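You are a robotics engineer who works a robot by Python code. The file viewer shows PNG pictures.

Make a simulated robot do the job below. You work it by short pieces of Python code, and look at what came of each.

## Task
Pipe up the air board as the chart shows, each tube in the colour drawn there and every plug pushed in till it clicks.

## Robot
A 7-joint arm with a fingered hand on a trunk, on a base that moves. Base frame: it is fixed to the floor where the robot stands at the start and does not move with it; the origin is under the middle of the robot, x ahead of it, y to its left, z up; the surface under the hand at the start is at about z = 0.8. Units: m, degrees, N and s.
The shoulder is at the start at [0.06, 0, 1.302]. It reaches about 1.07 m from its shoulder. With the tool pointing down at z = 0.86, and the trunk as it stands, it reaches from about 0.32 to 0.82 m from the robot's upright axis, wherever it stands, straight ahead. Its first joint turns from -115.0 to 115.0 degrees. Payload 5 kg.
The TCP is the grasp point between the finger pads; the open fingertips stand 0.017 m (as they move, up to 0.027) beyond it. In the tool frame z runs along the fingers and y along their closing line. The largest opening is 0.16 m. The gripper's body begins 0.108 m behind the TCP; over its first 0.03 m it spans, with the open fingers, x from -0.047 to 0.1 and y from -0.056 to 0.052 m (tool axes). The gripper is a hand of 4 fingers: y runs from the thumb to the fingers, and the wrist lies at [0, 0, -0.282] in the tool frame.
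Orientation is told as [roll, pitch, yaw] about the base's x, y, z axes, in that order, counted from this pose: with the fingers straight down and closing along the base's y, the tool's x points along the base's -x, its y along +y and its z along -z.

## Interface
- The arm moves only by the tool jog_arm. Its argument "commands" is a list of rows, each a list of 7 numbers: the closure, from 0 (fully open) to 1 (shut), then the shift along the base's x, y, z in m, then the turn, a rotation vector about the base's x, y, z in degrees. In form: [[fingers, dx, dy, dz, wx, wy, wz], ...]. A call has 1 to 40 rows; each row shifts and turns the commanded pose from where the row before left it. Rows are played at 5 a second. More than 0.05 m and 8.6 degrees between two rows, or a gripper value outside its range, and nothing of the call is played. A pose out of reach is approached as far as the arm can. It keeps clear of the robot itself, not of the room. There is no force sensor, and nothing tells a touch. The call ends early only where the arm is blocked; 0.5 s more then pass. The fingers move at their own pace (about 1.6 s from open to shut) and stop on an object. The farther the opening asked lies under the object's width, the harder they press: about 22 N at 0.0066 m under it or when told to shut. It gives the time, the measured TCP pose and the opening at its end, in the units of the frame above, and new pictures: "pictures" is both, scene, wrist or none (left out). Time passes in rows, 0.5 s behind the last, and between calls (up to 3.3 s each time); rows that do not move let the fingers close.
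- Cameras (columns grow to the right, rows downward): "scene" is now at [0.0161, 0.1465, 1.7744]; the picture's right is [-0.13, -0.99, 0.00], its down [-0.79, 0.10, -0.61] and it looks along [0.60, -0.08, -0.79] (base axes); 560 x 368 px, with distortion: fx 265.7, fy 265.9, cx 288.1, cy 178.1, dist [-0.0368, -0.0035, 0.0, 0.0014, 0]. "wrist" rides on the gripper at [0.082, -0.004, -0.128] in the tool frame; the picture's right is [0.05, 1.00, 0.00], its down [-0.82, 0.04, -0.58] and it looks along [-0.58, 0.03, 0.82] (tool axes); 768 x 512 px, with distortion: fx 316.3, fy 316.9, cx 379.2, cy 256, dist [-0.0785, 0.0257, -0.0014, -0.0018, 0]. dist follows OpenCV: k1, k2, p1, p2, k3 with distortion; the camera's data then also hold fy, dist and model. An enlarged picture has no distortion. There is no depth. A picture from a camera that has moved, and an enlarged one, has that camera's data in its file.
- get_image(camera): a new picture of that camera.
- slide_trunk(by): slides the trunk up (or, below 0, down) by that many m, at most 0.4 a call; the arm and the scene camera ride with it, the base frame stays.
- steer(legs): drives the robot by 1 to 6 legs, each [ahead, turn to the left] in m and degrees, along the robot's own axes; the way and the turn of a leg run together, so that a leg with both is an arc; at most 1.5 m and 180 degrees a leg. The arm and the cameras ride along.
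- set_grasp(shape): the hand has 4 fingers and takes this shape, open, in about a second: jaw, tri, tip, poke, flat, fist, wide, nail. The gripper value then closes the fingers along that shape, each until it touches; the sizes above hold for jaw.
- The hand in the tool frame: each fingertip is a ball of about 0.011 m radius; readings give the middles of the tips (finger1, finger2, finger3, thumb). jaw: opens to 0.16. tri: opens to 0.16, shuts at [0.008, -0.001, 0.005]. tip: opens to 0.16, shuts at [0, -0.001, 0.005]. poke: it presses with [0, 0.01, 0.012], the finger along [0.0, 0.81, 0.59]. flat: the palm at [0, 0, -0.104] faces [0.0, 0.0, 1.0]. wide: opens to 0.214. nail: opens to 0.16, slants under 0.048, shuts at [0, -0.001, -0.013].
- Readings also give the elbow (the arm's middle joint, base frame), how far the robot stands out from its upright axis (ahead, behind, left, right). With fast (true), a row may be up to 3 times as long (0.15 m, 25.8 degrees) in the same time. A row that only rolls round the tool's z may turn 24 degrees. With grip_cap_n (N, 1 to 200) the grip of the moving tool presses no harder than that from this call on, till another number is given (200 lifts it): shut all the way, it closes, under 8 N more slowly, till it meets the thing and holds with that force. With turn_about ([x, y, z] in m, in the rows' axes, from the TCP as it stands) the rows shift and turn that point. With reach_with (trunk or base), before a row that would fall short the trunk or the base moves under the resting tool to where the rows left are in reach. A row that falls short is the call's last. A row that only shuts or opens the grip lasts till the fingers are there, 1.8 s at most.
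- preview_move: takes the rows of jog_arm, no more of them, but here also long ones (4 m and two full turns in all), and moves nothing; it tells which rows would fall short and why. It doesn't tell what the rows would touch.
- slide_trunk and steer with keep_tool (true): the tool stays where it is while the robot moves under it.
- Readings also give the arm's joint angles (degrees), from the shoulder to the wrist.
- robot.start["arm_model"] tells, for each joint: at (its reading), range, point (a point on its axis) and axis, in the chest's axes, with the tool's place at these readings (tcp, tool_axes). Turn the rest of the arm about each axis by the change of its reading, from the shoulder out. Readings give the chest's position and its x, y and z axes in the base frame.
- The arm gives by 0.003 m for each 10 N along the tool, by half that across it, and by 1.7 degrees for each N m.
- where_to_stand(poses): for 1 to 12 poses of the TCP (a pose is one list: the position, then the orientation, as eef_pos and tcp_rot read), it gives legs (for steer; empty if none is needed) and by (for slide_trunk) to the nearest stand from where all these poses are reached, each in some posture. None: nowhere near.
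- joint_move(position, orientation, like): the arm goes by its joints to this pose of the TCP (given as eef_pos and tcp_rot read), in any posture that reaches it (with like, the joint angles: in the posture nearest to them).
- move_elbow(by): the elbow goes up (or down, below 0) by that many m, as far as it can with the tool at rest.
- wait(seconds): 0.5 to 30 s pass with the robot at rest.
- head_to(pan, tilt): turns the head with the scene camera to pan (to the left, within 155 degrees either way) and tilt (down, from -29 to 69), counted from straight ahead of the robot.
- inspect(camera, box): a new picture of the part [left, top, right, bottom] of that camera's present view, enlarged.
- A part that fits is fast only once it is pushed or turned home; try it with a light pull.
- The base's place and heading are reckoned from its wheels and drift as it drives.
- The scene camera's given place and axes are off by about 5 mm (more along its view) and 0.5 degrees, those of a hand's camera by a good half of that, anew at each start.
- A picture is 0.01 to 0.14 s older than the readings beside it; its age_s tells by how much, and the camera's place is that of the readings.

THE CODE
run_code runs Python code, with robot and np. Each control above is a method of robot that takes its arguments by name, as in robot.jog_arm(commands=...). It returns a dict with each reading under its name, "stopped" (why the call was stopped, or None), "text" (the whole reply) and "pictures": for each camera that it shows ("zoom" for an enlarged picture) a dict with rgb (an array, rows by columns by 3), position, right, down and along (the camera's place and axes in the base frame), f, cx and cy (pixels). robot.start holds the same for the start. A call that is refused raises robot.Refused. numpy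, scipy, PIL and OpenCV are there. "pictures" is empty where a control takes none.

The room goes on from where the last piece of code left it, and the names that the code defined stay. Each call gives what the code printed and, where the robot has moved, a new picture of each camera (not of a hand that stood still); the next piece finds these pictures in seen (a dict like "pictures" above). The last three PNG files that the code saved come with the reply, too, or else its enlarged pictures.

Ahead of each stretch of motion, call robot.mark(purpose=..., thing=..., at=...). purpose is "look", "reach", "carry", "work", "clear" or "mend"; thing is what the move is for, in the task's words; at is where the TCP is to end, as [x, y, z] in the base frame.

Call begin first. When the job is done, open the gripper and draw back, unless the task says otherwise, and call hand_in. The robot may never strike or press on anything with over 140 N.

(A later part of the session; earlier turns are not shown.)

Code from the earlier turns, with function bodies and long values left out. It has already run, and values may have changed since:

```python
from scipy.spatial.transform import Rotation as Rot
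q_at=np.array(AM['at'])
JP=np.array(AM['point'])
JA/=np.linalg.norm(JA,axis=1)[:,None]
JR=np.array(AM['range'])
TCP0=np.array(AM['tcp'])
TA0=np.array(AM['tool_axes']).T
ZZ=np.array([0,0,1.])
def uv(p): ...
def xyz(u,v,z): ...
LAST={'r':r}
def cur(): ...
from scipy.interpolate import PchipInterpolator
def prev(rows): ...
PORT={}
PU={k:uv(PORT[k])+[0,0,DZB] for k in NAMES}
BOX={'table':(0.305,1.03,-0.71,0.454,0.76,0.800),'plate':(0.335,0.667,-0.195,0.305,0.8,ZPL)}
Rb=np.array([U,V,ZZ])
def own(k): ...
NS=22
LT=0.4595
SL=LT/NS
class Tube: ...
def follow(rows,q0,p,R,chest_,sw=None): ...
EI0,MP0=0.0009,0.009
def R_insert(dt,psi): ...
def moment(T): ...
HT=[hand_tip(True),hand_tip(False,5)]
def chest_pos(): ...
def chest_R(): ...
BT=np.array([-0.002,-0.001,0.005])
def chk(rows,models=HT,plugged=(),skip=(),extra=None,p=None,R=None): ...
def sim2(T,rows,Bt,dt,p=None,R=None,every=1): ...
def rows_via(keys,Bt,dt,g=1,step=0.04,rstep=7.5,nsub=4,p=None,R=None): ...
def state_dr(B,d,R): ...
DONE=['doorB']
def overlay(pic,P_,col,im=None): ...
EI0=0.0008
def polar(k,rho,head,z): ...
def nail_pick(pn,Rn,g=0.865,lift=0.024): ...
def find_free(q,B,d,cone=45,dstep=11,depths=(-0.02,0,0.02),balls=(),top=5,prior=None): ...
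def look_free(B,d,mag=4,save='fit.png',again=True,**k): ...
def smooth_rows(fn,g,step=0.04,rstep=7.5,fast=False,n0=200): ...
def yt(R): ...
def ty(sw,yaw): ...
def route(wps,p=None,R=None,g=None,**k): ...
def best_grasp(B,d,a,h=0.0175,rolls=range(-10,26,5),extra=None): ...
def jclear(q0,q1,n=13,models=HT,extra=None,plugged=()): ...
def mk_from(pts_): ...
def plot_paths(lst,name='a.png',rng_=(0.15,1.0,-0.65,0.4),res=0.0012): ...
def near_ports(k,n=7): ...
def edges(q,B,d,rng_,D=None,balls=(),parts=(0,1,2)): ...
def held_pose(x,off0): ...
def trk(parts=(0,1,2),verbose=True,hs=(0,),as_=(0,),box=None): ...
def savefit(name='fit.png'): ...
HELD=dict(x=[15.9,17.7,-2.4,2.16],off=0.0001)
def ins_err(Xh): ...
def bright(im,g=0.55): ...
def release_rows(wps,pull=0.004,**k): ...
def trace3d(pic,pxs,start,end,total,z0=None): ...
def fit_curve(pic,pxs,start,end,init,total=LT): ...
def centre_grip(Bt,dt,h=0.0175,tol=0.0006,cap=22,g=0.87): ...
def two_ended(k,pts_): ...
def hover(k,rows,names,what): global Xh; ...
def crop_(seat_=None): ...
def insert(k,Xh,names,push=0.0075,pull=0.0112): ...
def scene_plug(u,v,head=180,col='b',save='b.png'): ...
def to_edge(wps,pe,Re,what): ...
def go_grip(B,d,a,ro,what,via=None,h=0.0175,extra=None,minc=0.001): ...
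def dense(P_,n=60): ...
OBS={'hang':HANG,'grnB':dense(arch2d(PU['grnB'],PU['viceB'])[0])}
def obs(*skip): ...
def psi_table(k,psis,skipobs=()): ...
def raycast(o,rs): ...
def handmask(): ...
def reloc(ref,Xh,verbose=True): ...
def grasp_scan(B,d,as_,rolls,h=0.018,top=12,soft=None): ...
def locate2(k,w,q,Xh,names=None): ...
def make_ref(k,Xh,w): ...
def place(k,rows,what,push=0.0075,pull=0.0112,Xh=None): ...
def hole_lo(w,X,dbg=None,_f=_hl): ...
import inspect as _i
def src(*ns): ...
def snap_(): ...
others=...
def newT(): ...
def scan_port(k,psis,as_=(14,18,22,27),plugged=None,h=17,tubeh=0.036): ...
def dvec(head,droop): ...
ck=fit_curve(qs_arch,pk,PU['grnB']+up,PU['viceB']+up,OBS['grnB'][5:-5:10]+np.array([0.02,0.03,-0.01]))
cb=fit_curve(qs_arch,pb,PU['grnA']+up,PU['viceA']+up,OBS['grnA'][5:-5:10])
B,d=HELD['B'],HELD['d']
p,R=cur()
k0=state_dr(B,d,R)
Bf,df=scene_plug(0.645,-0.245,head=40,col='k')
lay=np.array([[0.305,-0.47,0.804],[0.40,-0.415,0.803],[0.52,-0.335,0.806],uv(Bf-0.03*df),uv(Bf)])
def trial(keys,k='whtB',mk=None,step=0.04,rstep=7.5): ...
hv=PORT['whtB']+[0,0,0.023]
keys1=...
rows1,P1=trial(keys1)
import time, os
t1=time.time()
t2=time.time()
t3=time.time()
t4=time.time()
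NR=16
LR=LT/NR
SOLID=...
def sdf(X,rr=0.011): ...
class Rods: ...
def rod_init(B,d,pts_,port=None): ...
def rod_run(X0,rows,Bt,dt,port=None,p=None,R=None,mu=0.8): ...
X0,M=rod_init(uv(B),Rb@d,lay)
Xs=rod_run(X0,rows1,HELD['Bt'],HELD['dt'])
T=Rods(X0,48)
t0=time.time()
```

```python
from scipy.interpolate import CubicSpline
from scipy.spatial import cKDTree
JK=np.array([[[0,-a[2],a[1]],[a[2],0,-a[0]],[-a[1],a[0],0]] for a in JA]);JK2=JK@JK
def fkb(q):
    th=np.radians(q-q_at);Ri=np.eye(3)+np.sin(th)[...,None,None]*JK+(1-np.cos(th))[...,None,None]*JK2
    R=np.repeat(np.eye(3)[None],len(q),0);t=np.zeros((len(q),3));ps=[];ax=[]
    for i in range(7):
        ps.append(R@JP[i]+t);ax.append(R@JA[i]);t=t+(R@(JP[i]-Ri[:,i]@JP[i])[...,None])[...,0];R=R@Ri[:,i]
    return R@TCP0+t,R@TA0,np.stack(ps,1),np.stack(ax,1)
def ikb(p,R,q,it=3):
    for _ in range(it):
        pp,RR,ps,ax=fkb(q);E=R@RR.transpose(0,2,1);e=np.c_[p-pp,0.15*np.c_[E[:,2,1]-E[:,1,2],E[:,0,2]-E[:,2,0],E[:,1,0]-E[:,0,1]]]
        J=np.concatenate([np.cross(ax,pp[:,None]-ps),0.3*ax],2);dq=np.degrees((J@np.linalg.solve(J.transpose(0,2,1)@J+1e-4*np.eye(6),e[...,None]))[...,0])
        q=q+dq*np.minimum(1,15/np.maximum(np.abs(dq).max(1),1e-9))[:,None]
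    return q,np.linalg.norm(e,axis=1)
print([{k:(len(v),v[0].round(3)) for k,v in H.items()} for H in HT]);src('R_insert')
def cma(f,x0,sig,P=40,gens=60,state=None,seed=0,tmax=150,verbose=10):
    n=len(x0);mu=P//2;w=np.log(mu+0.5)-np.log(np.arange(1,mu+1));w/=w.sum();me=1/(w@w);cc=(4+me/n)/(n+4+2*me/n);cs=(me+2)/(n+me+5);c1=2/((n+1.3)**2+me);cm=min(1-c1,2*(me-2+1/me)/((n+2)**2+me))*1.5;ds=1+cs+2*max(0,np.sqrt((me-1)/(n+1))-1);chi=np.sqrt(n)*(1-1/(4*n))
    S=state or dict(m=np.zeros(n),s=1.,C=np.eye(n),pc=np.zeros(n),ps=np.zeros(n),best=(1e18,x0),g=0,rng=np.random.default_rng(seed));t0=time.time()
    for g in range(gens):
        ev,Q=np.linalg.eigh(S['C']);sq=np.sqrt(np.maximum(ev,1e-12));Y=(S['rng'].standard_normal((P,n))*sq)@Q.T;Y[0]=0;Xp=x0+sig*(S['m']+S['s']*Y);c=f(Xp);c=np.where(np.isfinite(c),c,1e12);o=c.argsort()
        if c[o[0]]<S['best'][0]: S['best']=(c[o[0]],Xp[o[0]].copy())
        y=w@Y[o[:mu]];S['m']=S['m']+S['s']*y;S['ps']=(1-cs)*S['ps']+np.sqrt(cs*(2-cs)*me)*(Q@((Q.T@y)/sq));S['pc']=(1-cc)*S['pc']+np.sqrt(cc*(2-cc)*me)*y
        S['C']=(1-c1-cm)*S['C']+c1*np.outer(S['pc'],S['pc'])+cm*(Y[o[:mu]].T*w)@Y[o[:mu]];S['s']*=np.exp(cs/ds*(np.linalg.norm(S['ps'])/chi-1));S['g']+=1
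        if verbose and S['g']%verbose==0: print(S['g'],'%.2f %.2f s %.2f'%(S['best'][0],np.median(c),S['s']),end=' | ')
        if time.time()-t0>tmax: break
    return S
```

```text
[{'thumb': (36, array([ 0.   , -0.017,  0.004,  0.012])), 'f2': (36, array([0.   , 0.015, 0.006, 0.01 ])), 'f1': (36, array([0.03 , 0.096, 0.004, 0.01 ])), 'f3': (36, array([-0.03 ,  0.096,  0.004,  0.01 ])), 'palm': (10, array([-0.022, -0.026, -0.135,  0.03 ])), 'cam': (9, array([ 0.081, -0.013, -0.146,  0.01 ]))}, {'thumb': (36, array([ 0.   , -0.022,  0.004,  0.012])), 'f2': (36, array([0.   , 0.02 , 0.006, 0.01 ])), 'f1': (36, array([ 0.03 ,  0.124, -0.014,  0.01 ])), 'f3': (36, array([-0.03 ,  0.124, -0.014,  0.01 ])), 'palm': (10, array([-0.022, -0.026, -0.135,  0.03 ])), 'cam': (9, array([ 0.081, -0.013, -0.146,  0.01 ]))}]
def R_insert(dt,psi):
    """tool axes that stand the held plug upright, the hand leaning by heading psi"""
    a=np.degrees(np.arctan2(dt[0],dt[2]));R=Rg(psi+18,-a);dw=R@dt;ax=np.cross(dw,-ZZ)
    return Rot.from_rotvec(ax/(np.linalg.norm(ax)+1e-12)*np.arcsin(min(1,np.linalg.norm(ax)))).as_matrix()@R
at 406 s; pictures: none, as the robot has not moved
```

```python
class Carry:
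    def __init__(s,k,X0,n,psi,K=4,port=None,Bt=None,dt=None,p=None,R=None,q0=None,chest=None,soft=None,others=None,endcost=None,hover=0.023,psir=(None,None),wsoft=1.,plugged=None,mus=(0.8,)):
        s.__dict__.update(k=k,X0=X0,n=n,K=K,port=port,endcost=endcost,hover=hover,wsoft=wsoft,psi=psi,psir=psir,mus=mus)
        s.Bt=HELD['Bt'].copy() if Bt is None else Bt;s.dt=HELD['dt'].copy() if dt is None else dt
        if p is None: p,R=cur()
        s.p,s.R=p,R;s.q0=np.array(LAST['r']['joint angles'] if q0 is None else q0,float);s.chest=chest_pos() if chest is None else chest;s.CR=chest_R()
        s.RI=Rb@R_insert(s.dt,0);d=Rb@R@s.dt;ax=np.cross(-ZZ,d);sw=ax/np.linalg.norm(ax)*np.arccos(-d[2]);Rz=Rot.from_rotvec(-sw).as_matrix()@Rb@R@s.RI.T
        s.c0=np.r_[uv(p+R@s.Bt),np.degrees(sw[:2]),np.degrees(np.arctan2(Rz[1,0],Rz[0,0]))]
        w=np.ones(n);w[0]=w[-1]=0.45;w[1]=w[-2]=0.85;s.W=CubicSpline(np.linspace(0,1,K+2),np.eye(K+2),bc_type='natural')(np.cumsum(w)/w.sum())
        H=HT[0];s.S=np.vstack([H[f][[0,2,4,6,8,10,11]] for f in('thumb','f2','f1','f3')]+[H['palm'],H['cam'][[0,3,5,6]]]+[np.r_[s.Bt+0.010*s.dt,0.003][None],np.r_[s.Bt-0.004*s.dt,0.007][None]])
        s.S2=np.vstack([H[f][:12] for f in('f2','f1','f3')]+[H['palm'],H['cam'][[0,3,5,6]]]);s.S2=s.S2[np.linalg.norm(s.S2[:,:3]-BT,axis=1)>0.035]
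        s.box=np.array(list(BOX.values()),float);pl=DONE if plugged is None else plugged
        s.box=np.vstack([s.box]+[[PU[j][0]-0.006,PU[j][0]+0.006,PU[j][1]-0.006,PU[j][1]+0.006,0.8,PU[j][2]+0.028] for j in pl])
        s.soft=obs() if soft is None else soft;s.tree=cKDTree(s.soft);s.sig=np.r_[np.tile([0.04,0.04,0.04,10,10,15],K),4]
    def poses(s,x):
        P=len(x);ce=np.tile(np.r_[PU[s.k]+[0,0,s.hover],0,0,0],(P,1));ce[:,5]=x[:,-1]
        C=np.concatenate([np.tile(s.c0,(P,1,1)),x[:,:-1].reshape(P,s.K,6),ce[:,None]],1);Z=s.W@C
        Sw=Rot.from_rotvec(np.c_[Z[...,3:5].reshape(-1,2),np.zeros(P*s.n)],degrees=True).as_matrix();Rz=Rot.from_rotvec(np.outer(Z[...,5].ravel(),[0,0,1]),degrees=True).as_matrix()
        R=(Sw@Rz@s.RI).reshape(P,s.n,3,3);return Z[...,:3]-R@s.Bt,R,Z[...,:3]
    def line(s,keys=()):
        C=np.vstack([s.c0]+[np.array(k_,float) for k_ in keys]+[np.r_[PU[s.k]+[0,0,s.hover],0,0,s.psi]]);f=PchipInterpolator(np.linspace(0,1,len(C)),C);return np.r_[f(np.linspace(0,1,s.K+2))[1:-1].ravel(),s.psi]
    def rigid(s,Cw,r):
        out=np.full(Cw.shape[:-1],0.05);m=Cw[...,2]-r<0.92;X=Cw[m].astype(np.float32);bx=s.box.astype(np.float32);dd=np.maximum(bx[:,0::2]-X[:,None],X[:,None]-bx[:,1::2])
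        out[m]=(np.sqrt((np.maximum(dd,0)**2).sum(-1))+np.minimum(dd.max(-1),0)).min(1)-np.broadcast_to(r,m.shape)[m]
        ch=(Cw-[0.794,0,0.8])@np.array([-0.866,0,0.5])-r;m=(Cw[...,1]<0.262+r)&(Cw[...,1]>-0.16-r)&(Cw[...,2]<1.06+r);return np.minimum(out,np.where(m,ch,1))
    def __call__(s,x,detail=False):
        P=len(x);n=s.n;p,R,B=s.poses(x);d=R@s.dt;y=R[...,1];o={}
        pa=np.concatenate([np.tile(uv(s.p),(P,1,1)),p],1);Ra=np.concatenate([np.tile(Rb@s.R,(P,1,1,1)),R],1);st=np.linalg.norm(np.diff(pa,axis=1),axis=2);an=np.degrees(np.arccos(np.clip((np.einsum('pnij,pnij->pn',Ra[:,1:],Ra[:,:-1])-1)/2,-1,1)))
        o['rate']=(np.maximum(st-0.046,0)**2).sum(1)*2e5+(np.maximum(an-8,0)**2).sum(1)*5;o['len']=st.sum(1)*6+an.sum(1)*0.01+(np.diff(pa,2,axis=1)**2).sum((1,2))*1500
        q=np.tile(s.q0,(P,1));Q=[];Er=[]
        for i in range(n): q,e=ikb((p[:,i]@Rb-s.chest)@s.CR,s.CR.T@Rb.T@R[:,i],q);Q.append(q);Er.append(e)
        Q=np.stack(Q,1);Er=np.stack(Er,1);lo=JR[:,0]+[8,8,8,18,8,8,7];hi=JR[:,1]-[8,8,8,4,8,8,7];o['joints']=((np.maximum(lo-Q,0)+np.maximum(Q-hi,0))**2).sum((1,2))*0.1+np.maximum(Er-0.002,0).sum(1)*500+(np.maximum(np.abs(np.diff(Q,axis=1))-16,0)**2).sum((1,2))*0.05
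        Cw=p[:,:,None]+np.einsum('pnij,sj->pnsi',R,s.S[:,:3]);rc=s.rigid(Cw,s.S[:,3]).min(2);need=np.full(n,0.016);need[:3]=[0.001,0.005,0.011];need[-3:]=[0.012,0.008,0.003]
        o['rigid']=(np.maximum(need-rc,0)**2).sum(1)*1e5;sc=(np.minimum(s.tree.query(Cw,distance_upper_bound=0.08)[0],0.1)-s.S[:,3]-0.003).min(2);o['soft']=(np.maximum(0.008-sc,0)**2).sum(1)*3e3*s.wsoft
        o['hinge']=o['other']=o['hand']=o['cross']=o['end']=0
        for mu in s.mus:
            T=Rods(s.X0,P,s.port,mu);Hh=[];Oo=[];Xs=[]
            for i in list(range(n))+[-1,-1]:
                M=T.go(B[:,i]-[0,0,s.hover*(i<0)],d[:,i],it=3);Hh.append((M*y[:,i]).sum(1));Oo.append((M*np.cross(-d[:,i],y[:,i])).sum(1));Xs.append(T.X.copy())
            Hh=np.stack(Hh,1);Oo=np.stack(Oo,1);Xs=np.stack(Xs,1);wt=np.r_[np.ones(n),6,6]/len(s.mus)
            o['hinge']+=(np.maximum(np.abs(Hh)-3.5,0)**2)@wt*0.08;o['other']+=((Oo**2+Hh**2)/225*0.25+np.maximum(Oo-7,0)**2*0.05)@wt
            Xt=np.einsum('pnji,pnkj->pnki',R,Xs[:,:n,2:11]-p[:,:,None]);hc=(np.linalg.norm(Xt[:,:,:,None]-s.S2[:,:3],axis=-1)-s.S2[:,3]-0.003).min((2,3));o['hand']+=(np.maximum(0.002-hc,0)**2).sum(1)*1e4/len(s.mus)
            Xm=np.concatenate([Xs[:,:,2:-3 if s.port else None],0.5*(Xs[:,:,2:-3]+Xs[:,:,3:-2])],2);tc=np.minimum(s.tree.query(Xm,distance_upper_bound=0.05)[0],0.05).min(2);o['cross']+=(np.maximum(0.025-tc,0)**2).sum(1)*1e3*s.wsoft/len(s.mus)
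            if s.endcost: o['end']+=s.endcost(Xs[:,-1])/len(s.mus)
        lo,hi=s.psir;o['psi']=0*x[:,-1] if lo is None else (np.maximum(lo-x[:,-1],0)+np.maximum(x[:,-1]-hi,0))**2*0.5
        if detail:
            print({k:round(float(np.ravel(v)[0]),1) for k,v in o.items()});I=lambda a:' '.join('%d'%round(v) for v in a)
            print('hinge',I(Hh[0]));print('other',I(Oo[0]));print('rigid',I(rc[0]*1e3));print('soft',I(sc[0]*1e3));print('tube-hand',I(hc[0]*1e3));print('tube-tube',I(tc[0]*1e3));print('q min',Q[0].min(0).round(0),'max',Q[0].max(0).round(0),'end',Q[0,-1].round(0),'psi %.0f'%x[0,-1],'length %.2f'%st[0].sum(),'end',Xs[0,-1,-1].round(3))
            print(x[0,:-1].reshape(-1,6).round(2));s.Xs=Xs[0];s.B=B[0]
        return sum(o.values())
    def rows(s,x):
        p,R,B=s.poses(x[None]);ps=np.vstack([s.p,p[0]@Rb]);Rs=Rot.from_matrix(np.concatenate([s.R[None],Rb.T@R[0]]))
        return [[1.]+list(map(float,ps[i+1]-ps[i]))+list(map(float,(Rs[i+1]*Rs[i].inv()).as_rotvec(degrees=True))) for i in range(s.n)]
    def show(s,x,name='a.png',extra=()):
        print('cost %.1f'%s(x[None],True)[0]);plot_paths([(s.Xs[i][1:],(200,200,200)) for i in range(0,s.n,3)]+[(s.B,(255,0,255)),(s.Xs[-1][1:],(255,0,0))]+[(v,(0,160,0)) for v in OBS.values()]+list(extra),name=name,rng_=(0.05,1.0,-0.75,0.45),res=0.0015)
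def end_right(X):
    Y=X[:,6:];return (np.maximum(Y[...,1]+0.2,0)*np.maximum(0.56-Y[...,0],0)).sum(1)*2000+np.maximum(X[:,-1,1]+0.3,0)*40
CY=Carry('whtB',X0,28,18,K=4,endcost=end_right,psir=(12,24),wsoft=0.3);print(CY.c0)
x0=CY.line([(0.22,-0.38,0.92,-10,45,65),(0.33,-0.30,1.12,10,15,60),(0.56,-0.27,1.08,15,5,30),(0.60,-0.12,0.97,5,0,18)])
t0=time.time();CY.show(x0);print(time.time()-t0)
ST=cma(CY,x0,CY.sig*0.7,P=32,gens=100,tmax=100);CY.show(ST['best'][1])
```

```text
[  0.2296  -0.5188   0.7461 -32.2828  44.1689  21.1833]
{'rate': 182.5, 'len': 10.7, 'joints': 2323.0, 'rigid': 0.0, 'soft': 0.8, 'hinge': 49.0, 'other': 9.6, 'hand': 0.0, 'cross': 0.0, 'end': 1.1, 'psi': 0.0}
hinge 5 5 6 7 8 9 10 11 10 10 9 8 6 3 -1 -3 -5 -5 -5 -4 -3 -2 -1 0 1 3 4 6 8 9
other 0 -2 -4 -7 -10 -12 -16 -19 -20 -22 -23 -23 -21 -20 -19 -18 -17 -16 -15 -14 -13 -12 -11 -10 -9 -9 -8 -8 -7 -7
rigid 11 22 39 50 50 50 50 50 50 50 50 50 50 50 50 50 50 50 50 50 50 50 50 50 42 29 18 11
soft 35 35 35 35 35 35 35 35 35 35 35 35 35 35 35 35 35 35 35 35 35 28 3 -6 -5 -3 -4 -8
tube-hand 24 24 26 27 28 29 30 31 32 32 33 33 32 31 31 30 29 29 28 28 28 27 25 23 23 27 27 27
tube-tube 50 50 50 50 50 50 50 50 50 50 50 50 50 50 50 50 50 50 50 50 50 50 50 50 50 50 50 50 50 50
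q min [   4.   32.  -24.   87.  -41.    4. -221.] max [  44.   86.   14.  113.   29.   78. -132.] end [   4.   57.   12.  109.   29.    4. -155.] psi 18 length 1.01 end [ 0.589 -0.273  0.802]
[[  0.22  -0.38   0.92 -10.    45.    65.  ]
 [  0.33  -0.3    1.12  10.    15.    60.  ]
 [  0.56  -0.27   1.08  15.     5.    30.  ]
 [  0.6   -0.12   0.97   5.     0.    18.  ]]
cost 2576.7
0.5356490612030029
10 62.81 620.28 s 1.72 | 20 18.02 66.47 s 1.01 | 30 15.77 18.63 s 0.58 | 40 14.65 16.91 s 0.41 | 50 13.42 15.23 s 0.43 | 60 13.12 13.84 s 0.37 | 70 12.75 13.38 s 0.30 | 80 12.29 12.79 s 0.28 | {'rate': 0.0, 'len': 5.4, 'joints': 0.0, 'rigid': 0.0, 'soft': 0.5, 'hinge': 0.1, 'other': 2.9, 'hand': 0.0, 'cross': 0.0, 'end': 3.2, 'psi': 0.0}
hinge 5 4 3 3 2 0 0 2 3 2 2 1 1 0 0 0 0 0 0 0 0 1 1 1 1 1 1 1 0 0
other 1 0 0 0 0 -1 -3 -6 -9 -11 -12 -12 -12 -11 -11 -10 -10 -9 -9 -9 -8 -8 -9 -9 -9 -10 -9 -9 -7 -7
rigid 9 19 23 23 20 21 23 40 50 50 50 35 29 46 50 50 50 50 50 50 50 50 43 34 25 19 14 11
soft 35 35 35 35 35 35 35 35 35 35 35 28 22 19 29 35 35 35 35 35 35 30 20 7 -3 -3 -2 -8
tube-hand 23 23 23 23 23 23 18 26 27 28 28 28 28 28 27 23 18 15 12 11 10 11 12 14 17 19 19 16
tube-tube 50 50 50 50 50 50 50 50 50 50 50 50 50 50 50 50 50 50 50 50 50 50 50 50 50 50 50 50 50 50
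q min [   3.   57.  -26.   72.  -30.    4. -149.] max [  16.   87.   18.  113.    3.   73. -125.] end [   6.   57.   14.  109.    3.    4. -130.] psi 18 length 0.63 end [ 0.667 -0.219  0.798]
[[  0.29  -0.42   0.82 -23.56  24.81  25.17]
 [  0.44  -0.29   0.89 -17.02  30.25  22.12]
 [  0.55  -0.19   0.9    4.5   32.97  17.34]
 [  0.59  -0.14   0.91  20.49  25.22  14.81]]
cost 12.2
at 406 s; pictures: a.png
```

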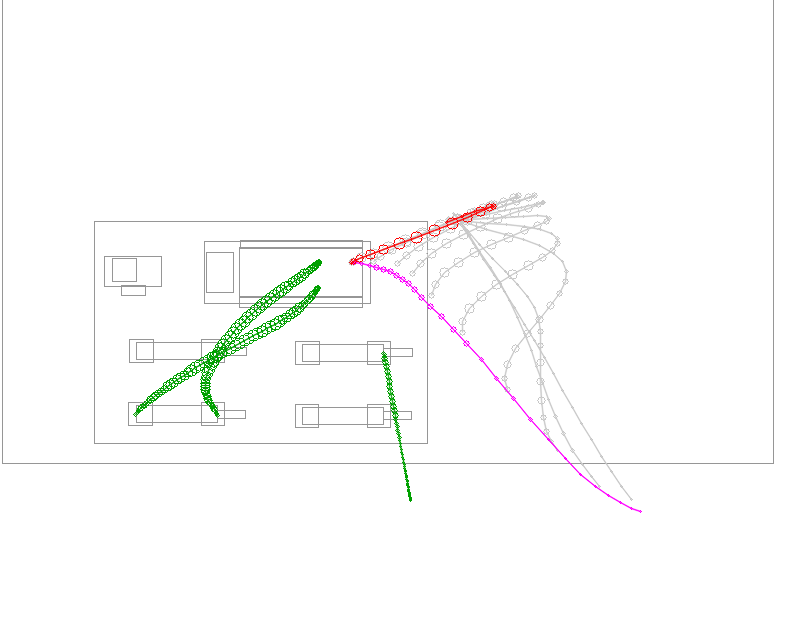

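```python
xA=ST['best'][1].copy();CA=CY
s_=_i.getsource(Rods.go).replace("g[...,2]+=s.w[f];","g+=s.w[f][:,None]*s.gv;")
import textwrap
ns={};exec(textwrap.dedent(s_),globals(),ns);Rods.go=ns['go'];Rods.gv=np.array([0,0,1.])
s_=_i.getsource(Carry.__call__).replace("T=Rods(s.X0,P,s.port,mu);","T=Rods(s.X0,P,s.port,np.ravel(mu)[0]);T.gv=np.r_[mu[1:],1.] if np.ndim(mu) else T.gv;")
SRC_CALL=textwrap.dedent(s_);ns={};exec(SRC_CALL,globals(),ns);Carry.__call__=ns['__call__']
for mu in [(0.5,0.12,0.04),(1.0,-0.12,-0.04)]:
    CA.mus=(mu,);CA(xA[None],True)
rowsA=CA.rows(xA);T=mk_from(lay);PA=sim2(T,rowsA,HELD['Bt'],HELD['dt']);T.rest(2);print(moment(T)*1e3,T.end())
CA.show(xA,extra=[(T.pts(),(0,0,255))])
```

```text
{'rate': 0.0, 'len': 5.4, 'joints': 0.0, 'rigid': 0.0, 'soft': 0.5, 'hinge': 86.8, 'other': 16.6, 'hand': 1.1, 'cross': 0.0, 'end': 0.7, 'psi': 0.0}
hinge 5 5 5 5 4 4 4 4 4 2 1 1 2 2 3 4 5 5 6 7 7 7 7 7 7 7 11 13 12 12
other 1 1 1 1 2 4 6 8 9 10 10 10 10 11 11 11 11 11 12 12 11 11 10 9 8 8 7 5 4 2
rigid 9 19 23 23 20 21 23 40 50 50 50 35 29 46 50 50 50 50 50 50 50 50 43 34 25 19 14 11
soft 35 35 35 35 35 35 35 35 35 35 35 28 22 19 29 35 35 35 35 35 35 30 20 7 -3 -3 -2 -8
tube-hand 23 23 23 23 23 18 14 9 6 0 -4 -4 -3 -1 1 2 3 5 7 9 11 12 13 14 17 21 21 23
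tube-tube 50 50 50 50 50 50 50 50 50 34 36 50 50 50 50 49 44 41 39 38 38 36 36 38 41 49 50 50 45 47
q min [   3.   57.  -26.   72.  -30.    4. -149.] max [  16.   87.   18.  113.    3.   73. -125.] end [   6.   57.   14.  109.    3.    4. -130.] psi 18 length 0.63 end [ 0.662 -0.282  0.805]
[[  0.29  -0.42   0.82 -23.56  24.81  25.17]
 [  0.44  -0.29   0.89 -17.02  30.25  22.12]
 [  0.55  -0.19   0.9    4.5   32.97  17.34]
 [  0.59  -0.14   0.91  20.49  25.22  14.81]]
{'rate': 0.0, 'len': 5.4, 'joints': 0.0, 'rigid': 0.0, 'soft': 0.5, 'hinge': 62.5, 'other': 4.2, 'hand': 0.0, 'cross': 0.0, 'end': 3.0, 'psi': 0.0}
hinge 5 4 3 2 2 2 2 3 3 2 2 1 1 1 1 1 1 2 2 3 3 3 4 5 5 7 9 10 11 12
other 1 0 0 -1 -1 -3 -6 -8 -10 -11 -11 -12 -11 -11 -10 -10 -9 -9 -8 -8 -8 -8 -8 -8 -8 -8 -7 -6 -4 -3
rigid 9 19 23 23 20 21 23 40 50 50 50 35 29 46 50 50 50 50 50 50 50 50 43 34 25 19 14 11
soft 35 35 35 35 35 35 35 35 35 35 35 28 22 19 29 35 35 35 35 35 35 30 20 7 -3 -3 -2 -8
tube-hand 23 23 23 24 24 25 26 27 27 28 28 28 28 28 26 22 18 16 15 15 17 19 22 27 27 27 27 27
tube-tube 50 50 50 50 50 50 50 50 50 50 50 50 50 50 50 50 50 50 50 50 50 50 50 50 50 50 50 50 50 49
q min [   3.   57.  -26.   72.  -30.    4. -149.] max [  16.   87.   18.  113.    3.   73. -125.] end [   6.   57.   14.  109.    3.    4. -130.] psi 18 length 0.63 end [ 0.656 -0.224  0.802]
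[[  0.29  -0.42   0.82 -23.56  24.81  25.17]
 [  0.44  -0.29   0.89 -17.02  30.25  22.12]
 [  0.55  -0.19   0.9    4.5   32.97  17.34]
 [  0.59  -0.14   0.91  20.49  25.22  14.81]]
hinge mNm [ 4.  5.  5.  6.  7.  8.  8.  5.  2.  1.  0.  1.  2.  3.  4.  4.  5.  6.  6.  5.  5.  5.  4.  3.  2.  1. -1. -2. -4.]
other [ 1.  1.  1.  2.  4.  6.  7.  8.  9.  9. 10. 10. 11. 12. 13. 12. 11. 12. 12. 12. 12. 12. 12. 11. 10. 10.  9.  8.  7.]
end [ 0.717 -0.234  0.807] [ 0.62 -0.76 -0.2 ] top [ 0.553 -0.044  0.98 ]
[ 0.2737 -4.8519  6.2445] (array([ 0.7181, -0.2328,  0.8066]), array([ 0.6117, -0.7656, -0.1991]))
{'rate': 0.0, 'len': 5.4, 'joints': 0.0, 'rigid': 0.0, 'soft': 0.5, 'hinge': 62.5, 'other': 4.2, 'hand': 0.0, 'cross': 0.0, 'end': 3.0, 'psi': 0.0}
hinge 5 4 3 2 2 2 2 3 3 2 2 1 1 1 1 1 1 2 2 3 3 3 4 5 5 7 9 10 11 12
other 1 0 0 -1 -1 -3 -6 -8 -10 -11 -11 -12 -11 -11 -10 -10 -9 -9 -8 -8 -8 -8 -8 -8 -8 -8 -7 -6 -4 -3
rigid 9 19 23 23 20 21 23 40 50 50 50 35 29 46 50 50 50 50 50 50 50 50 43 34 25 19 14 11
soft 35 35 35 35 35 35 35 35 35 35 35 28 22 19 29 35 35 35 35 35 35 30 20 7 -3 -3 -2 -8
tube-hand 23 23 23 24 24 25 26 27 27 28 28 28 28 28 26 22 18 16 15 15 17 19 22 27 27 27 27 27
tube-tube 50 50 50 50 50 50 50 50 50 50 50 50 50 50 50 50 50 50 50 50 50 50 50 50 50 50 50 50 50 49
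q min [   3.   57.  -26.   72.  -30.    4. -149.] max [  16.   87.   18.  113.    3.   73. -125.] end [   6.   57.   14.  109.    3.    4. -130.] psi 18 length 0.63 end [ 0.656 -0.224  0.802]
[[  0.29  -0.42   0.82 -23.56  24.81  25.17]
 [  0.44  -0.29   0.89 -17.02  30.25  22.12]
 [  0.55  -0.19   0.9    4.5   32.97  17.34]
 [  0.59  -0.14   0.91  20.49  25.22  14.81]]
cost 75.7
at 406 s; pictures: a.png
```

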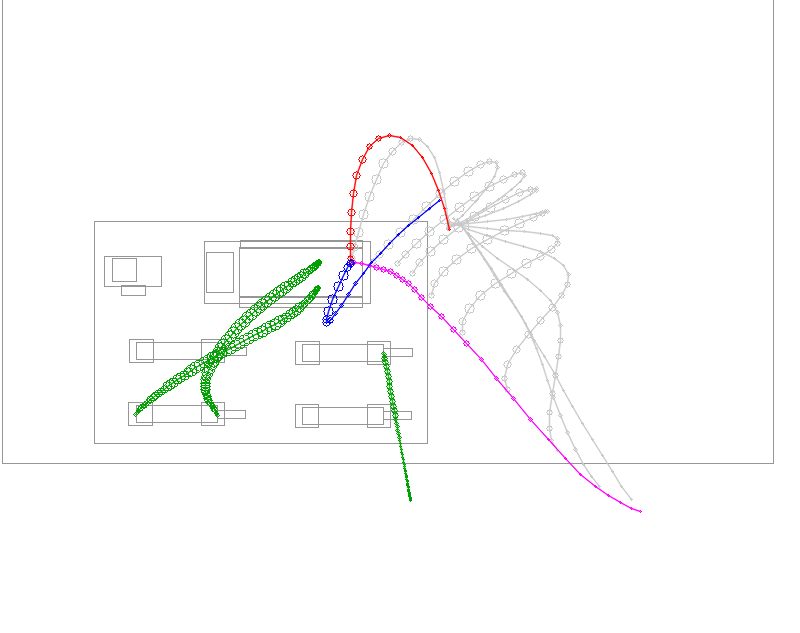

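```python
def end_right2(X):
    Y=X[:,6:];return (np.maximum(Y[...,1]+0.2,0)*np.maximum(0.56-Y[...,0],0)).sum(1)*2000+np.maximum(X[:,-1,1]+0.38,0)*120
MUS=((0.5,0.1,0.04),(1.0,-0.1,-0.04))
CB=Carry('whtB',X0,32,18,K=4,endcost=end_right2,psir=(12,24),wsoft=0.3,mus=MUS)
x0B=CB.line([(0.22,-0.40,0.92,-30,55,35),(0.30,-0.33,1.14,5,30,35),(0.56,-0.33,1.10,15,5,20),(0.60,-0.14,0.97,10,0,18)])
SB=cma(CB,x0B,CB.sig*0.6,P=28,gens=200,tmax=240);CB.show(SB['best'][1])
```

```text
10 144.72 304.34 s 1.51 | 20 69.55 238.57 s 1.62 | 30 42.83 67.73 s 1.22 | 40 34.55 45.86 s 0.87 | 50 32.25 38.04 s 0.70 | 60 31.30 32.75 s 0.56 | 70 30.68 31.54 s 0.39 | 80 30.24 30.75 s 0.32 | 90 30.04 30.48 s 0.32 | 100 29.92 30.27 s 0.28 | 110 29.77 29.92 s 0.19 | {'rate': 0.0, 'len': 6.3, 'joints': 0.0, 'rigid': 0.0, 'soft': 0.4, 'hinge': 0.4, 'other': 3.3, 'hand': 0.0, 'cross': 0.0, 'end': 19.4, 'psi': 0.0}
hinge 4 4 4 4 4 3 2 1 0 0 -1 -2 -2 -3 -3 -4 -4 -3 -3 -2 -1 0 0 0 1 1 1 0 0 0 0 0 1 3
other -1 -1 -2 -3 -4 -5 -6 -7 -8 -9 -10 -10 -10 -10 -9 -9 -8 -8 -8 -7 -7 -8 -8 -8 -8 -9 -9 -10 -10 -10 -10 -9 -7 -7
rigid 8 11 15 17 18 18 19 20 16 23 29 41 48 50 50 49 45 42 39 39 41 44 47 50 45 35 32 32 19 12 10 11
soft 35 35 35 35 35 35 35 35 35 35 35 35 35 35 35 35 35 35 35 35 35 35 35 35 35 35 35 28 3 -3 -4 -4
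tube-hand 24 24 24 25 25 24 21 20 20 21 22 23 23 22 20 18 15 13 12 12 12 12 13 13 14 15 17 18 19 20 20 17
tube-tube 50 50 50 50 50 50 50 50 50 50 50 50 50 50 50 50 50 50 50 50 50 50 50 50 50 50 50 50 50 50 50 50 50 50
q min [   5.   57.  -25.   34.  -35.    2. -160.] max [  28.   92.   13.  110.    0.  103. -122.] end [   5.   57.   13.  110.    0.    2. -122.] psi 14 length 0.72 end [ 0.649 -0.218  0.798]
[[ 0.23 -0.4   0.78 -8.42 40.65 34.26]
 [ 0.38 -0.33  0.86 -6.29 41.84 26.67]
 [ 0.53 -0.31  0.85 -5.98 45.3  20.31]
 [ 0.58 -0.22  0.87 10.18 38.47 12.47]]
cost 29.8
at 406 s; pictures: a.png
```

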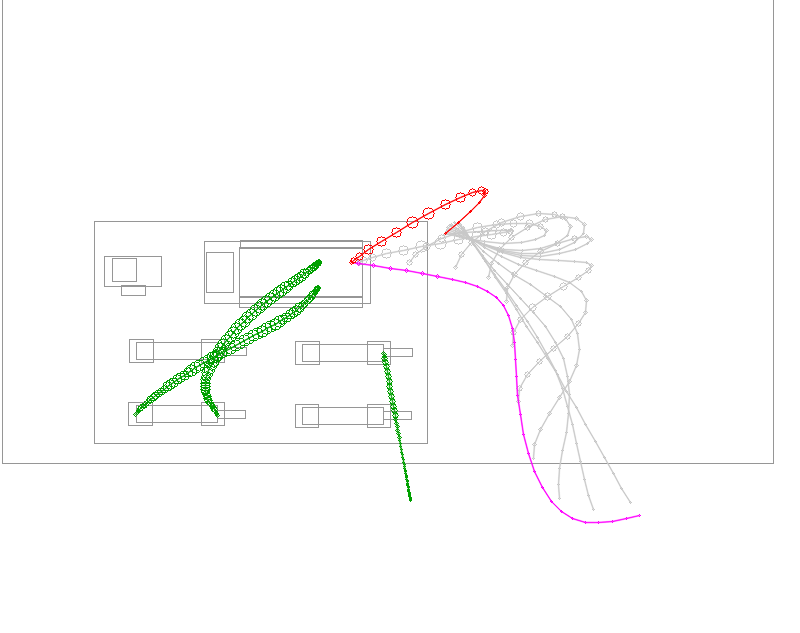

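```python
SRC_CALL=SRC_CALL.replace("for i in list(range(n))+[-1,-1]:","for i in list(range(n))+[-1]*4:").replace("it=3);Hh","it=3,c=0.04 if i>=0 else 0.01);Hh").replace("np.r_[np.ones(n),6,6]","np.r_[np.ones(n),3,3,3,3]")
ns={};exec(SRC_CALL,globals(),ns);Carry.__call__=ns['__call__']
def end_right3(X):
    Y=X[:,6:];return (np.maximum(Y[...,1]+0.2,0)*np.maximum(0.56-Y[...,0],0)).sum(1)*2000+np.maximum(X[:,-1,1]+0.40,0)*900
MUS=((0.7,0.0,0.0),)
CB=Carry('whtB',X0,32,18,K=4,endcost=end_right3,psir=(12,24),wsoft=0.3,mus=MUS)
x0B=CB.line([(0.24,-0.42,0.92,-20,60,35),(0.36,-0.36,1.16,15,35,30),(0.54,-0.36,1.15,20,10,20),(0.60,-0.17,0.99,15,0,18)])
CB.show(x0B,'b.png')
SB=cma(CB,x0B,CB.sig*0.5,P=28,gens=200,tmax=170);CB.show(SB['best'][1])
```

```text
{'rate': 3.9, 'len': 9.9, 'joints': 1505.8, 'rigid': 0.0, 'soft': 0.6, 'hinge': 144.3, 'other': 11.7, 'hand': 0.0, 'cross': 0.0, 'end': 0.0, 'psi': 0.0}
hinge 5 5 5 6 7 9 11 13 16 19 18 19 20 18 16 12 8 4 0 -2 -3 -3 -3 -2 -1 -1 0 1 1 1 1 1 2 2 2 2
other 0 0 -1 -2 -3 -4 -5 -5 -6 -8 -9 -11 -15 -17 -20 -23 -24 -23 -21 -19 -17 -15 -13 -12 -11 -11 -11 -11 -12 -13 -13 -13 -12 -12 -12 -12
rigid 7 19 34 50 50 50 50 50 50 50 50 50 50 50 50 50 50 50 50 50 50 50 50 50 50 50 50 50 39 27 17 11
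soft 35 35 35 35 35 35 35 35 35 35 35 35 35 35 35 35 35 35 35 35 35 35 35 35 35 35 32 7 -5 -6 -1 -8
tube-hand 23 24 24 25 25 26 26 27 28 28 29 30 31 32 33 33 33 32 31 30 29 29 28 27 26 26 27 28 28 28 28 28
tube-tube 50 50 50 50 50 50 50 50 50 50 50 50 50 50 50 50 50 50 50 50 50 50 50 50 50 50 50 50 50 50 50 50 50 50 50 50
q min [   2.   42.  -26.   72.  -37.    6. -203.] max [  28.   88.   10.  109.   52.  109. -128.] end [   2.   56.    9.  109.   52.    6. -177.] psi 18 length 1.07 end [ 0.562 -0.45   0.802]
[[  0.24  -0.42   0.92 -20.    60.    35.  ]
 [  0.36  -0.36   1.16  15.    35.    30.  ]
 [  0.54  -0.36   1.15  20.    10.    20.  ]
 [  0.6   -0.17   0.99  15.     0.    18.  ]]
cost 1676.2
10 261.43 445.53 s 1.31 | 20 144.14 248.24 s 1.18 | 30 68.69 163.78 s 1.24 | 40 38.47 64.26 s 0.73 | 50 30.97 43.38 s 0.51 | 60 26.75 32.64 s 0.45 | 70 24.14 27.81 s 0.45 | 80 22.70 24.89 s 0.28 | 90 22.35 24.72 s 0.25 | 100 21.89 24.16 s 0.20 | 110 21.88 23.59 s 0.18 | 120 21.88 23.47 s 0.13 | 130 21.82 23.42 s 0.10 | {'rate': 0.0, 'len': 11.4, 'joints': 0.0, 'rigid': 0.0, 'soft': 0.6, 'hinge': 0.3, 'other': 9.5, 'hand': 0.0, 'cross': 0.0, 'end': 0.0, 'psi': 0.0}
hinge 5 4 4 4 4 4 3 3 3 2 2 2 2 2 2 3 4 4 2 -1 -2 -2 -2 -1 -1 -1 -1 -1 -2 -3 -3 -3 -2 -2 -2 -2
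other 0 -2 -4 -6 -8 -9 -10 -11 -11 -12 -12 -13 -14 -16 -17 -20 -24 -27 -28 -27 -26 -24 -21 -18 -16 -14 -13 -11 -10 -8 -7 -6 -5 -5 -5 -5
rigid 7 12 19 23 26 38 47 50 50 50 50 50 50 50 50 50 50 50 50 50 50 50 50 50 50 50 50 50 50 49 18 11
soft 35 35 35 35 35 35 35 25 20 35 35 35 35 35 35 35 35 35 35 35 35 35 35 35 35 35 35 35 35 4 -8 -11
tube-hand 23 24 25 26 27 27 27 28 28 28 28 29 29 29 30 31 33 34 34 33 33 32 31 30 29 29 28 27 21 14 8 6
tube-tube 50 50 50 50 50 50 50 50 50 50 50 50 50 50 50 50 50 50 50 50 50 50 50 50 50 50 50 50 50 50 50 50 50 50 50 50
q min [   8.   36.  -25.   87.  -30.    6. -163.] max [  44.   87.   26.  109.    5.   72. -125.] end [   8.   58.   15.  108.   -3.    6. -132.] psi 23 length 1.14 end [ 0.599 -0.412  0.8  ]
[[ 0.3  -0.31  0.85  2.31 43.36 15.9 ]
 [ 0.49 -0.18  1.   37.72 18.13  3.8 ]
 [ 0.59 -0.27  1.19 27.08 -2.58  3.42]
 [ 0.62 -0.26  1.06  3.62 -0.46 -7.77]]
cost 21.7
at 406 s; pictures: b.png, a.png
```

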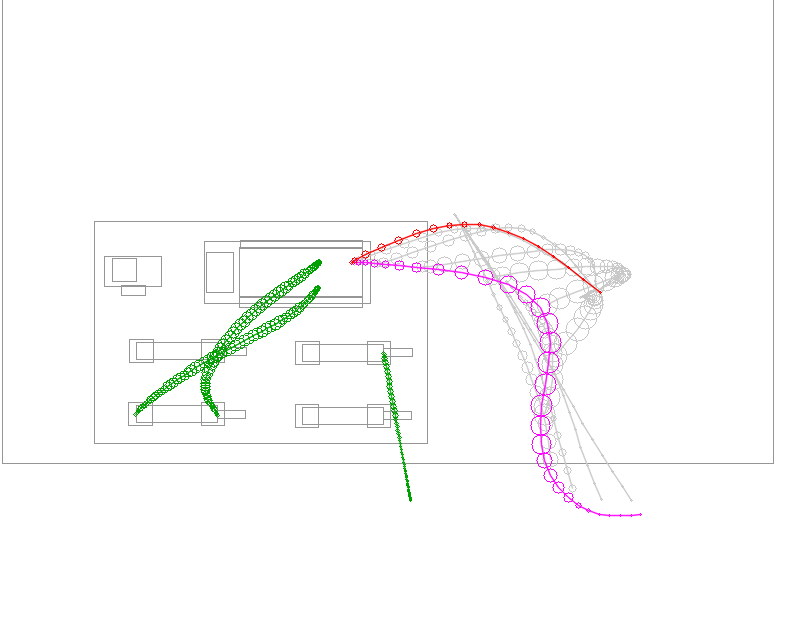

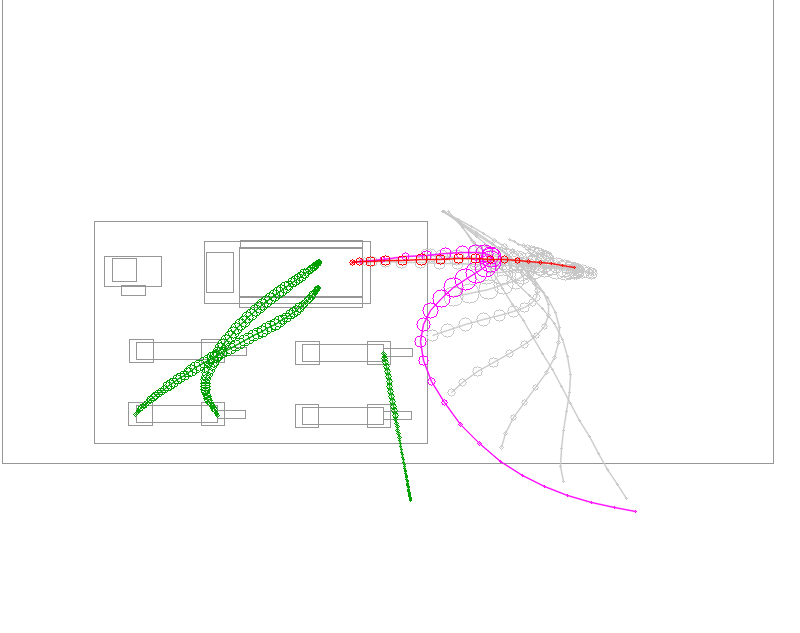

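```python
SRC_CALL=SRC_CALL.replace("+np.maximum(Oo-7,0)**2*0.05)@wt","+np.maximum(Oo-7,0)**2*0.05+np.maximum(np.hypot(Oo,Hh)-17,0)**2*0.04)@wt")
SRC_CALL=SRC_CALL.replace("    q=np.tile(s.q0","    o['len']+=(np.maximum(st[:,-3:]-[0.034,0.024,0.012],0)**2).sum(1)*2e4\n    q=np.tile(s.q0")
ns={};exec(SRC_CALL,globals(),ns);Carry.__call__=ns['__call__']
CB.mus=((0.5,0.05,0.02),(1.0,-0.05,-0.02));xB=SB['best'][1].copy();CB.psir=(14,22)
SB2=cma(CB,xB,CB.sig*0.25,P=28,gens=200,tmax=200);xB2=SB2['best'][1];CB.show(xB2)
rowsB=CB.rows(xB2);T=mk_from(lay);PB=sim2(T,rowsB,HELD['Bt'],HELD['dt']);T.rest(2);print(moment(T)*1e3,T.end())
plot_paths([(T.pts(),(0,0,255)),(CB.Xs[-1][1:],(255,0,0)),(CB.B,(255,0,255))],name='b.png')
```

```text
10 54.95 64.72 s 0.86 | 20 50.91 55.61 s 0.58 | 30 49.53 51.19 s 0.44 | 40 47.89 51.11 s 0.38 | 50 47.36 49.13 s 0.30 | 60 46.27 47.67 s 0.30 | 70 45.62 47.43 s 0.29 | 80 45.24 46.45 s 0.25 | 90 44.31 46.03 s 0.23 | {'rate': 0.0, 'len': 12.2, 'joints': 0.0, 'rigid': 0.0, 'soft': 0.6, 'hinge': 3.2, 'other': 28.2, 'hand': 0.0, 'cross': 0.0, 'end': 0.0, 'psi': 0.1}
hinge 4 3 3 3 3 3 2 1 0 0 -1 -1 -1 0 1 2 4 3 1 -1 -1 0 0 0 1 1 1 2 3 4 4 4 5 6 6 6
other 0 -3 -5 -7 -8 -9 -10 -11 -12 -13 -13 -14 -15 -17 -19 -22 -27 -28 -28 -26 -22 -19 -16 -14 -12 -11 -10 -9 -9 -10 -11 -12 -11 -11 -11 -11
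rigid 9 18 25 29 33 43 50 50 50 50 50 50 50 50 50 50 50 50 50 50 50 50 50 50 50 50 50 50 50 29 19 11
soft 35 35 35 35 35 35 35 32 33 35 35 35 35 35 35 35 35 35 35 35 35 35 35 35 35 35 35 35 15 -4 -5 -11
tube-hand 24 25 26 26 27 27 27 28 28 28 28 29 29 30 30 32 34 34 34 33 32 30 29 29 28 27 24 24 27 27 28 28
tube-tube 50 50 50 50 50 50 50 50 50 50 50 50 50 50 50 50 50 50 50 50 50 50 50 50 50 50 50 50 50 50 50 50 50 50 50 50
q min [   7.   41.  -25.   88.  -30.    5. -165.] max [  56.   86.   34.  109.    8.   74. -128.] end [   7.   57.   15.  108.    4.    5. -137.] psi 23 length 1.15 end [ 0.582 -0.4    0.803]
[[ 0.3  -0.3   0.86  5.97 36.05 19.85]
 [ 0.5  -0.18  1.01 34.03 10.87 10.48]
 [ 0.56 -0.28  1.2  36.95 -7.6  -1.23]
 [ 0.59 -0.22  1.02 17.18 -0.14 -3.36]]
cost 44.3
hinge mNm [ 4.  5.  6.  7.  7.  7.  6.  5.  3.  2.  2.  1.  1.  2.  4.  6.  7.  2. -3. -5. -7. -4. -2. -1.  1.  3.  5.  4.  2.  0. -2. -4. -4.]
other [  1.  -0.  -2.  -5.  -7.  -8. -10. -11. -11. -12. -13. -14. -15. -16. -19. -23. -24. -25. -26. -22. -23. -18. -16. -13. -12. -13. -13. -13. -13. -13. -13.
 -13. -12.]
end [ 0.484 -0.443  0.806] [-0.62 -0.73 -0.3 ] top [ 0.609 -0.144  0.982]
[ -0.071   -4.0265 -11.6641] (array([ 0.4837, -0.443 ,  0.8063]), array([-0.617 , -0.7304, -0.2931]))
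at 406 s; pictures: a.png, b.png
```

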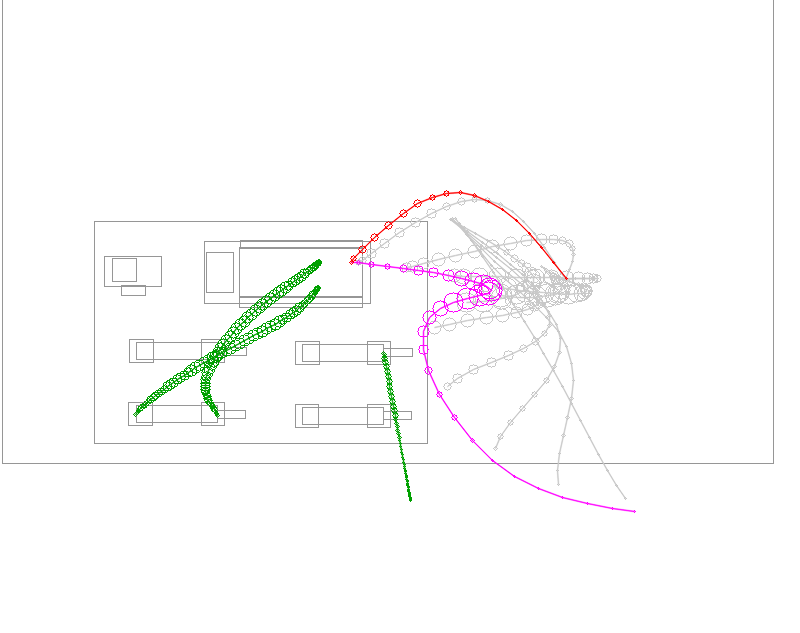

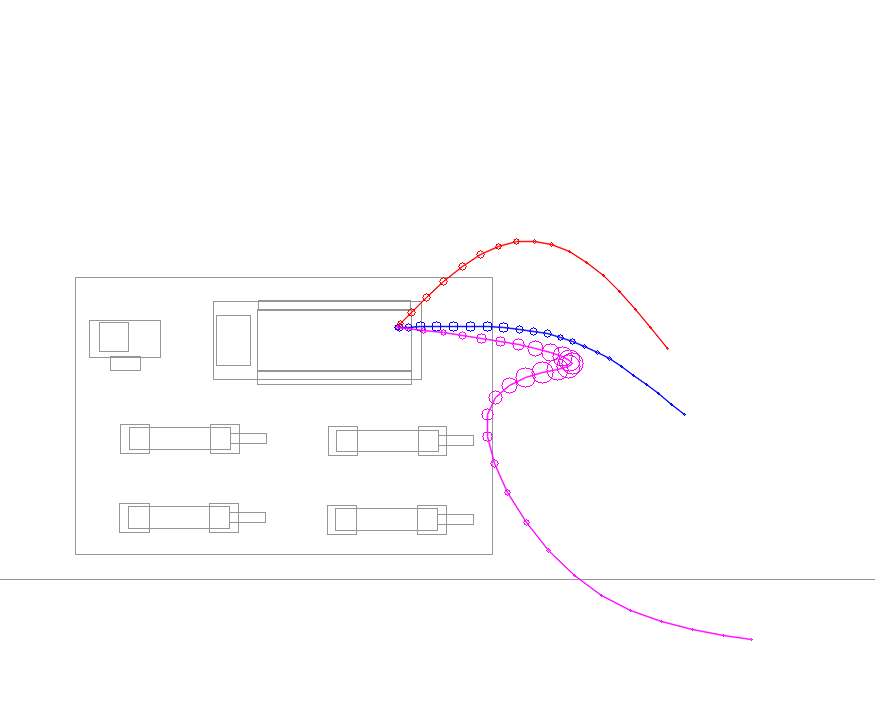

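```python
t=prev(rowsB);chk(rowsB,skip=own('whtB'),plugged=DONE)
if 'every row' in t:
    ok=place('whtB',rowsB,'black tube, first plug into WHITE VALVE B');print(ok)
```

```text
32 rows: every row is in reach
fingertips at the last pose, as now bent (base frame): [[0.504, 0.178, 0.907], [0.59, 0.124, 0.901], [0.551, 0.212, 0.92], [0.61, 0.1, 0.901]]
5 13 20 27 31 42 60 77 75 67 71 87 120 160 205 249 288 318 334 333 317 289 248 205 165 121 81 46 17 7 9 8 ('thumb', 'table')
t 413.1 stop None uvz [ 0.6039 -0.0812  0.9073] rot [3.1, -16.0, 39.3] open 0.0092 q [8.5, 57.7, 16.2, 108.1, -11.6, 5.9, -122.1] chest [0.0033, -0.0006, 1.3609]
t 413.1 sc 45 n [30, 33, 13] h 16.29 a 17.6 skew -1.6 y 2.11
seen ['whtB', 'yelA', 'yelB', 'whtA'] shift [ 1.53 -0.15 -0.17] sd [0.27 0.27 0.46] chi 2.6
tip-hole fwd -2.97 left 0.45 up 13.15 | tilt pin fwd -1.3 left 1.6 | gap 26.04
t 414.3 sc 43 n [31, 35, 13] h 16.30 a 17.6 skew -1.6 y 2.16
tip-hole fwd 0.60 left -0.58 up 0.70 | tilt pin fwd -1.6 left 1.7 | gap 13.59
t 415.6 sc 28 n [36, 11] h 16.72 a 16.8 skew -2.4 y 2.17
tip-hole fwd 0.02 left -0.60 up -3.23 | tilt pin fwd -0.8 left 0.7 | gap 9.67
t 417.1 sc 17 n [29, 7] h 15.82 a 14.0 skew -2.8 y 2.59
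tip-hole fwd 0.79 left -0.37 up -13.08 | tilt pin fwd 2.1 left -0.3 | gap -0.19
t 418.4 sc 23 n [31, 12] h 16.61 a 16.0 skew -3.3 y 2.04
tip-hole fwd -0.72 left -0.40 up -12.52 | tilt pin fwd -0.3 left -0.2 | gap 0.38
pull: plug moved 0.57 mm, hand rose 1.41 mm; t 418.4
True
at 419 s; pictures: scene, wrist, fit.png
```

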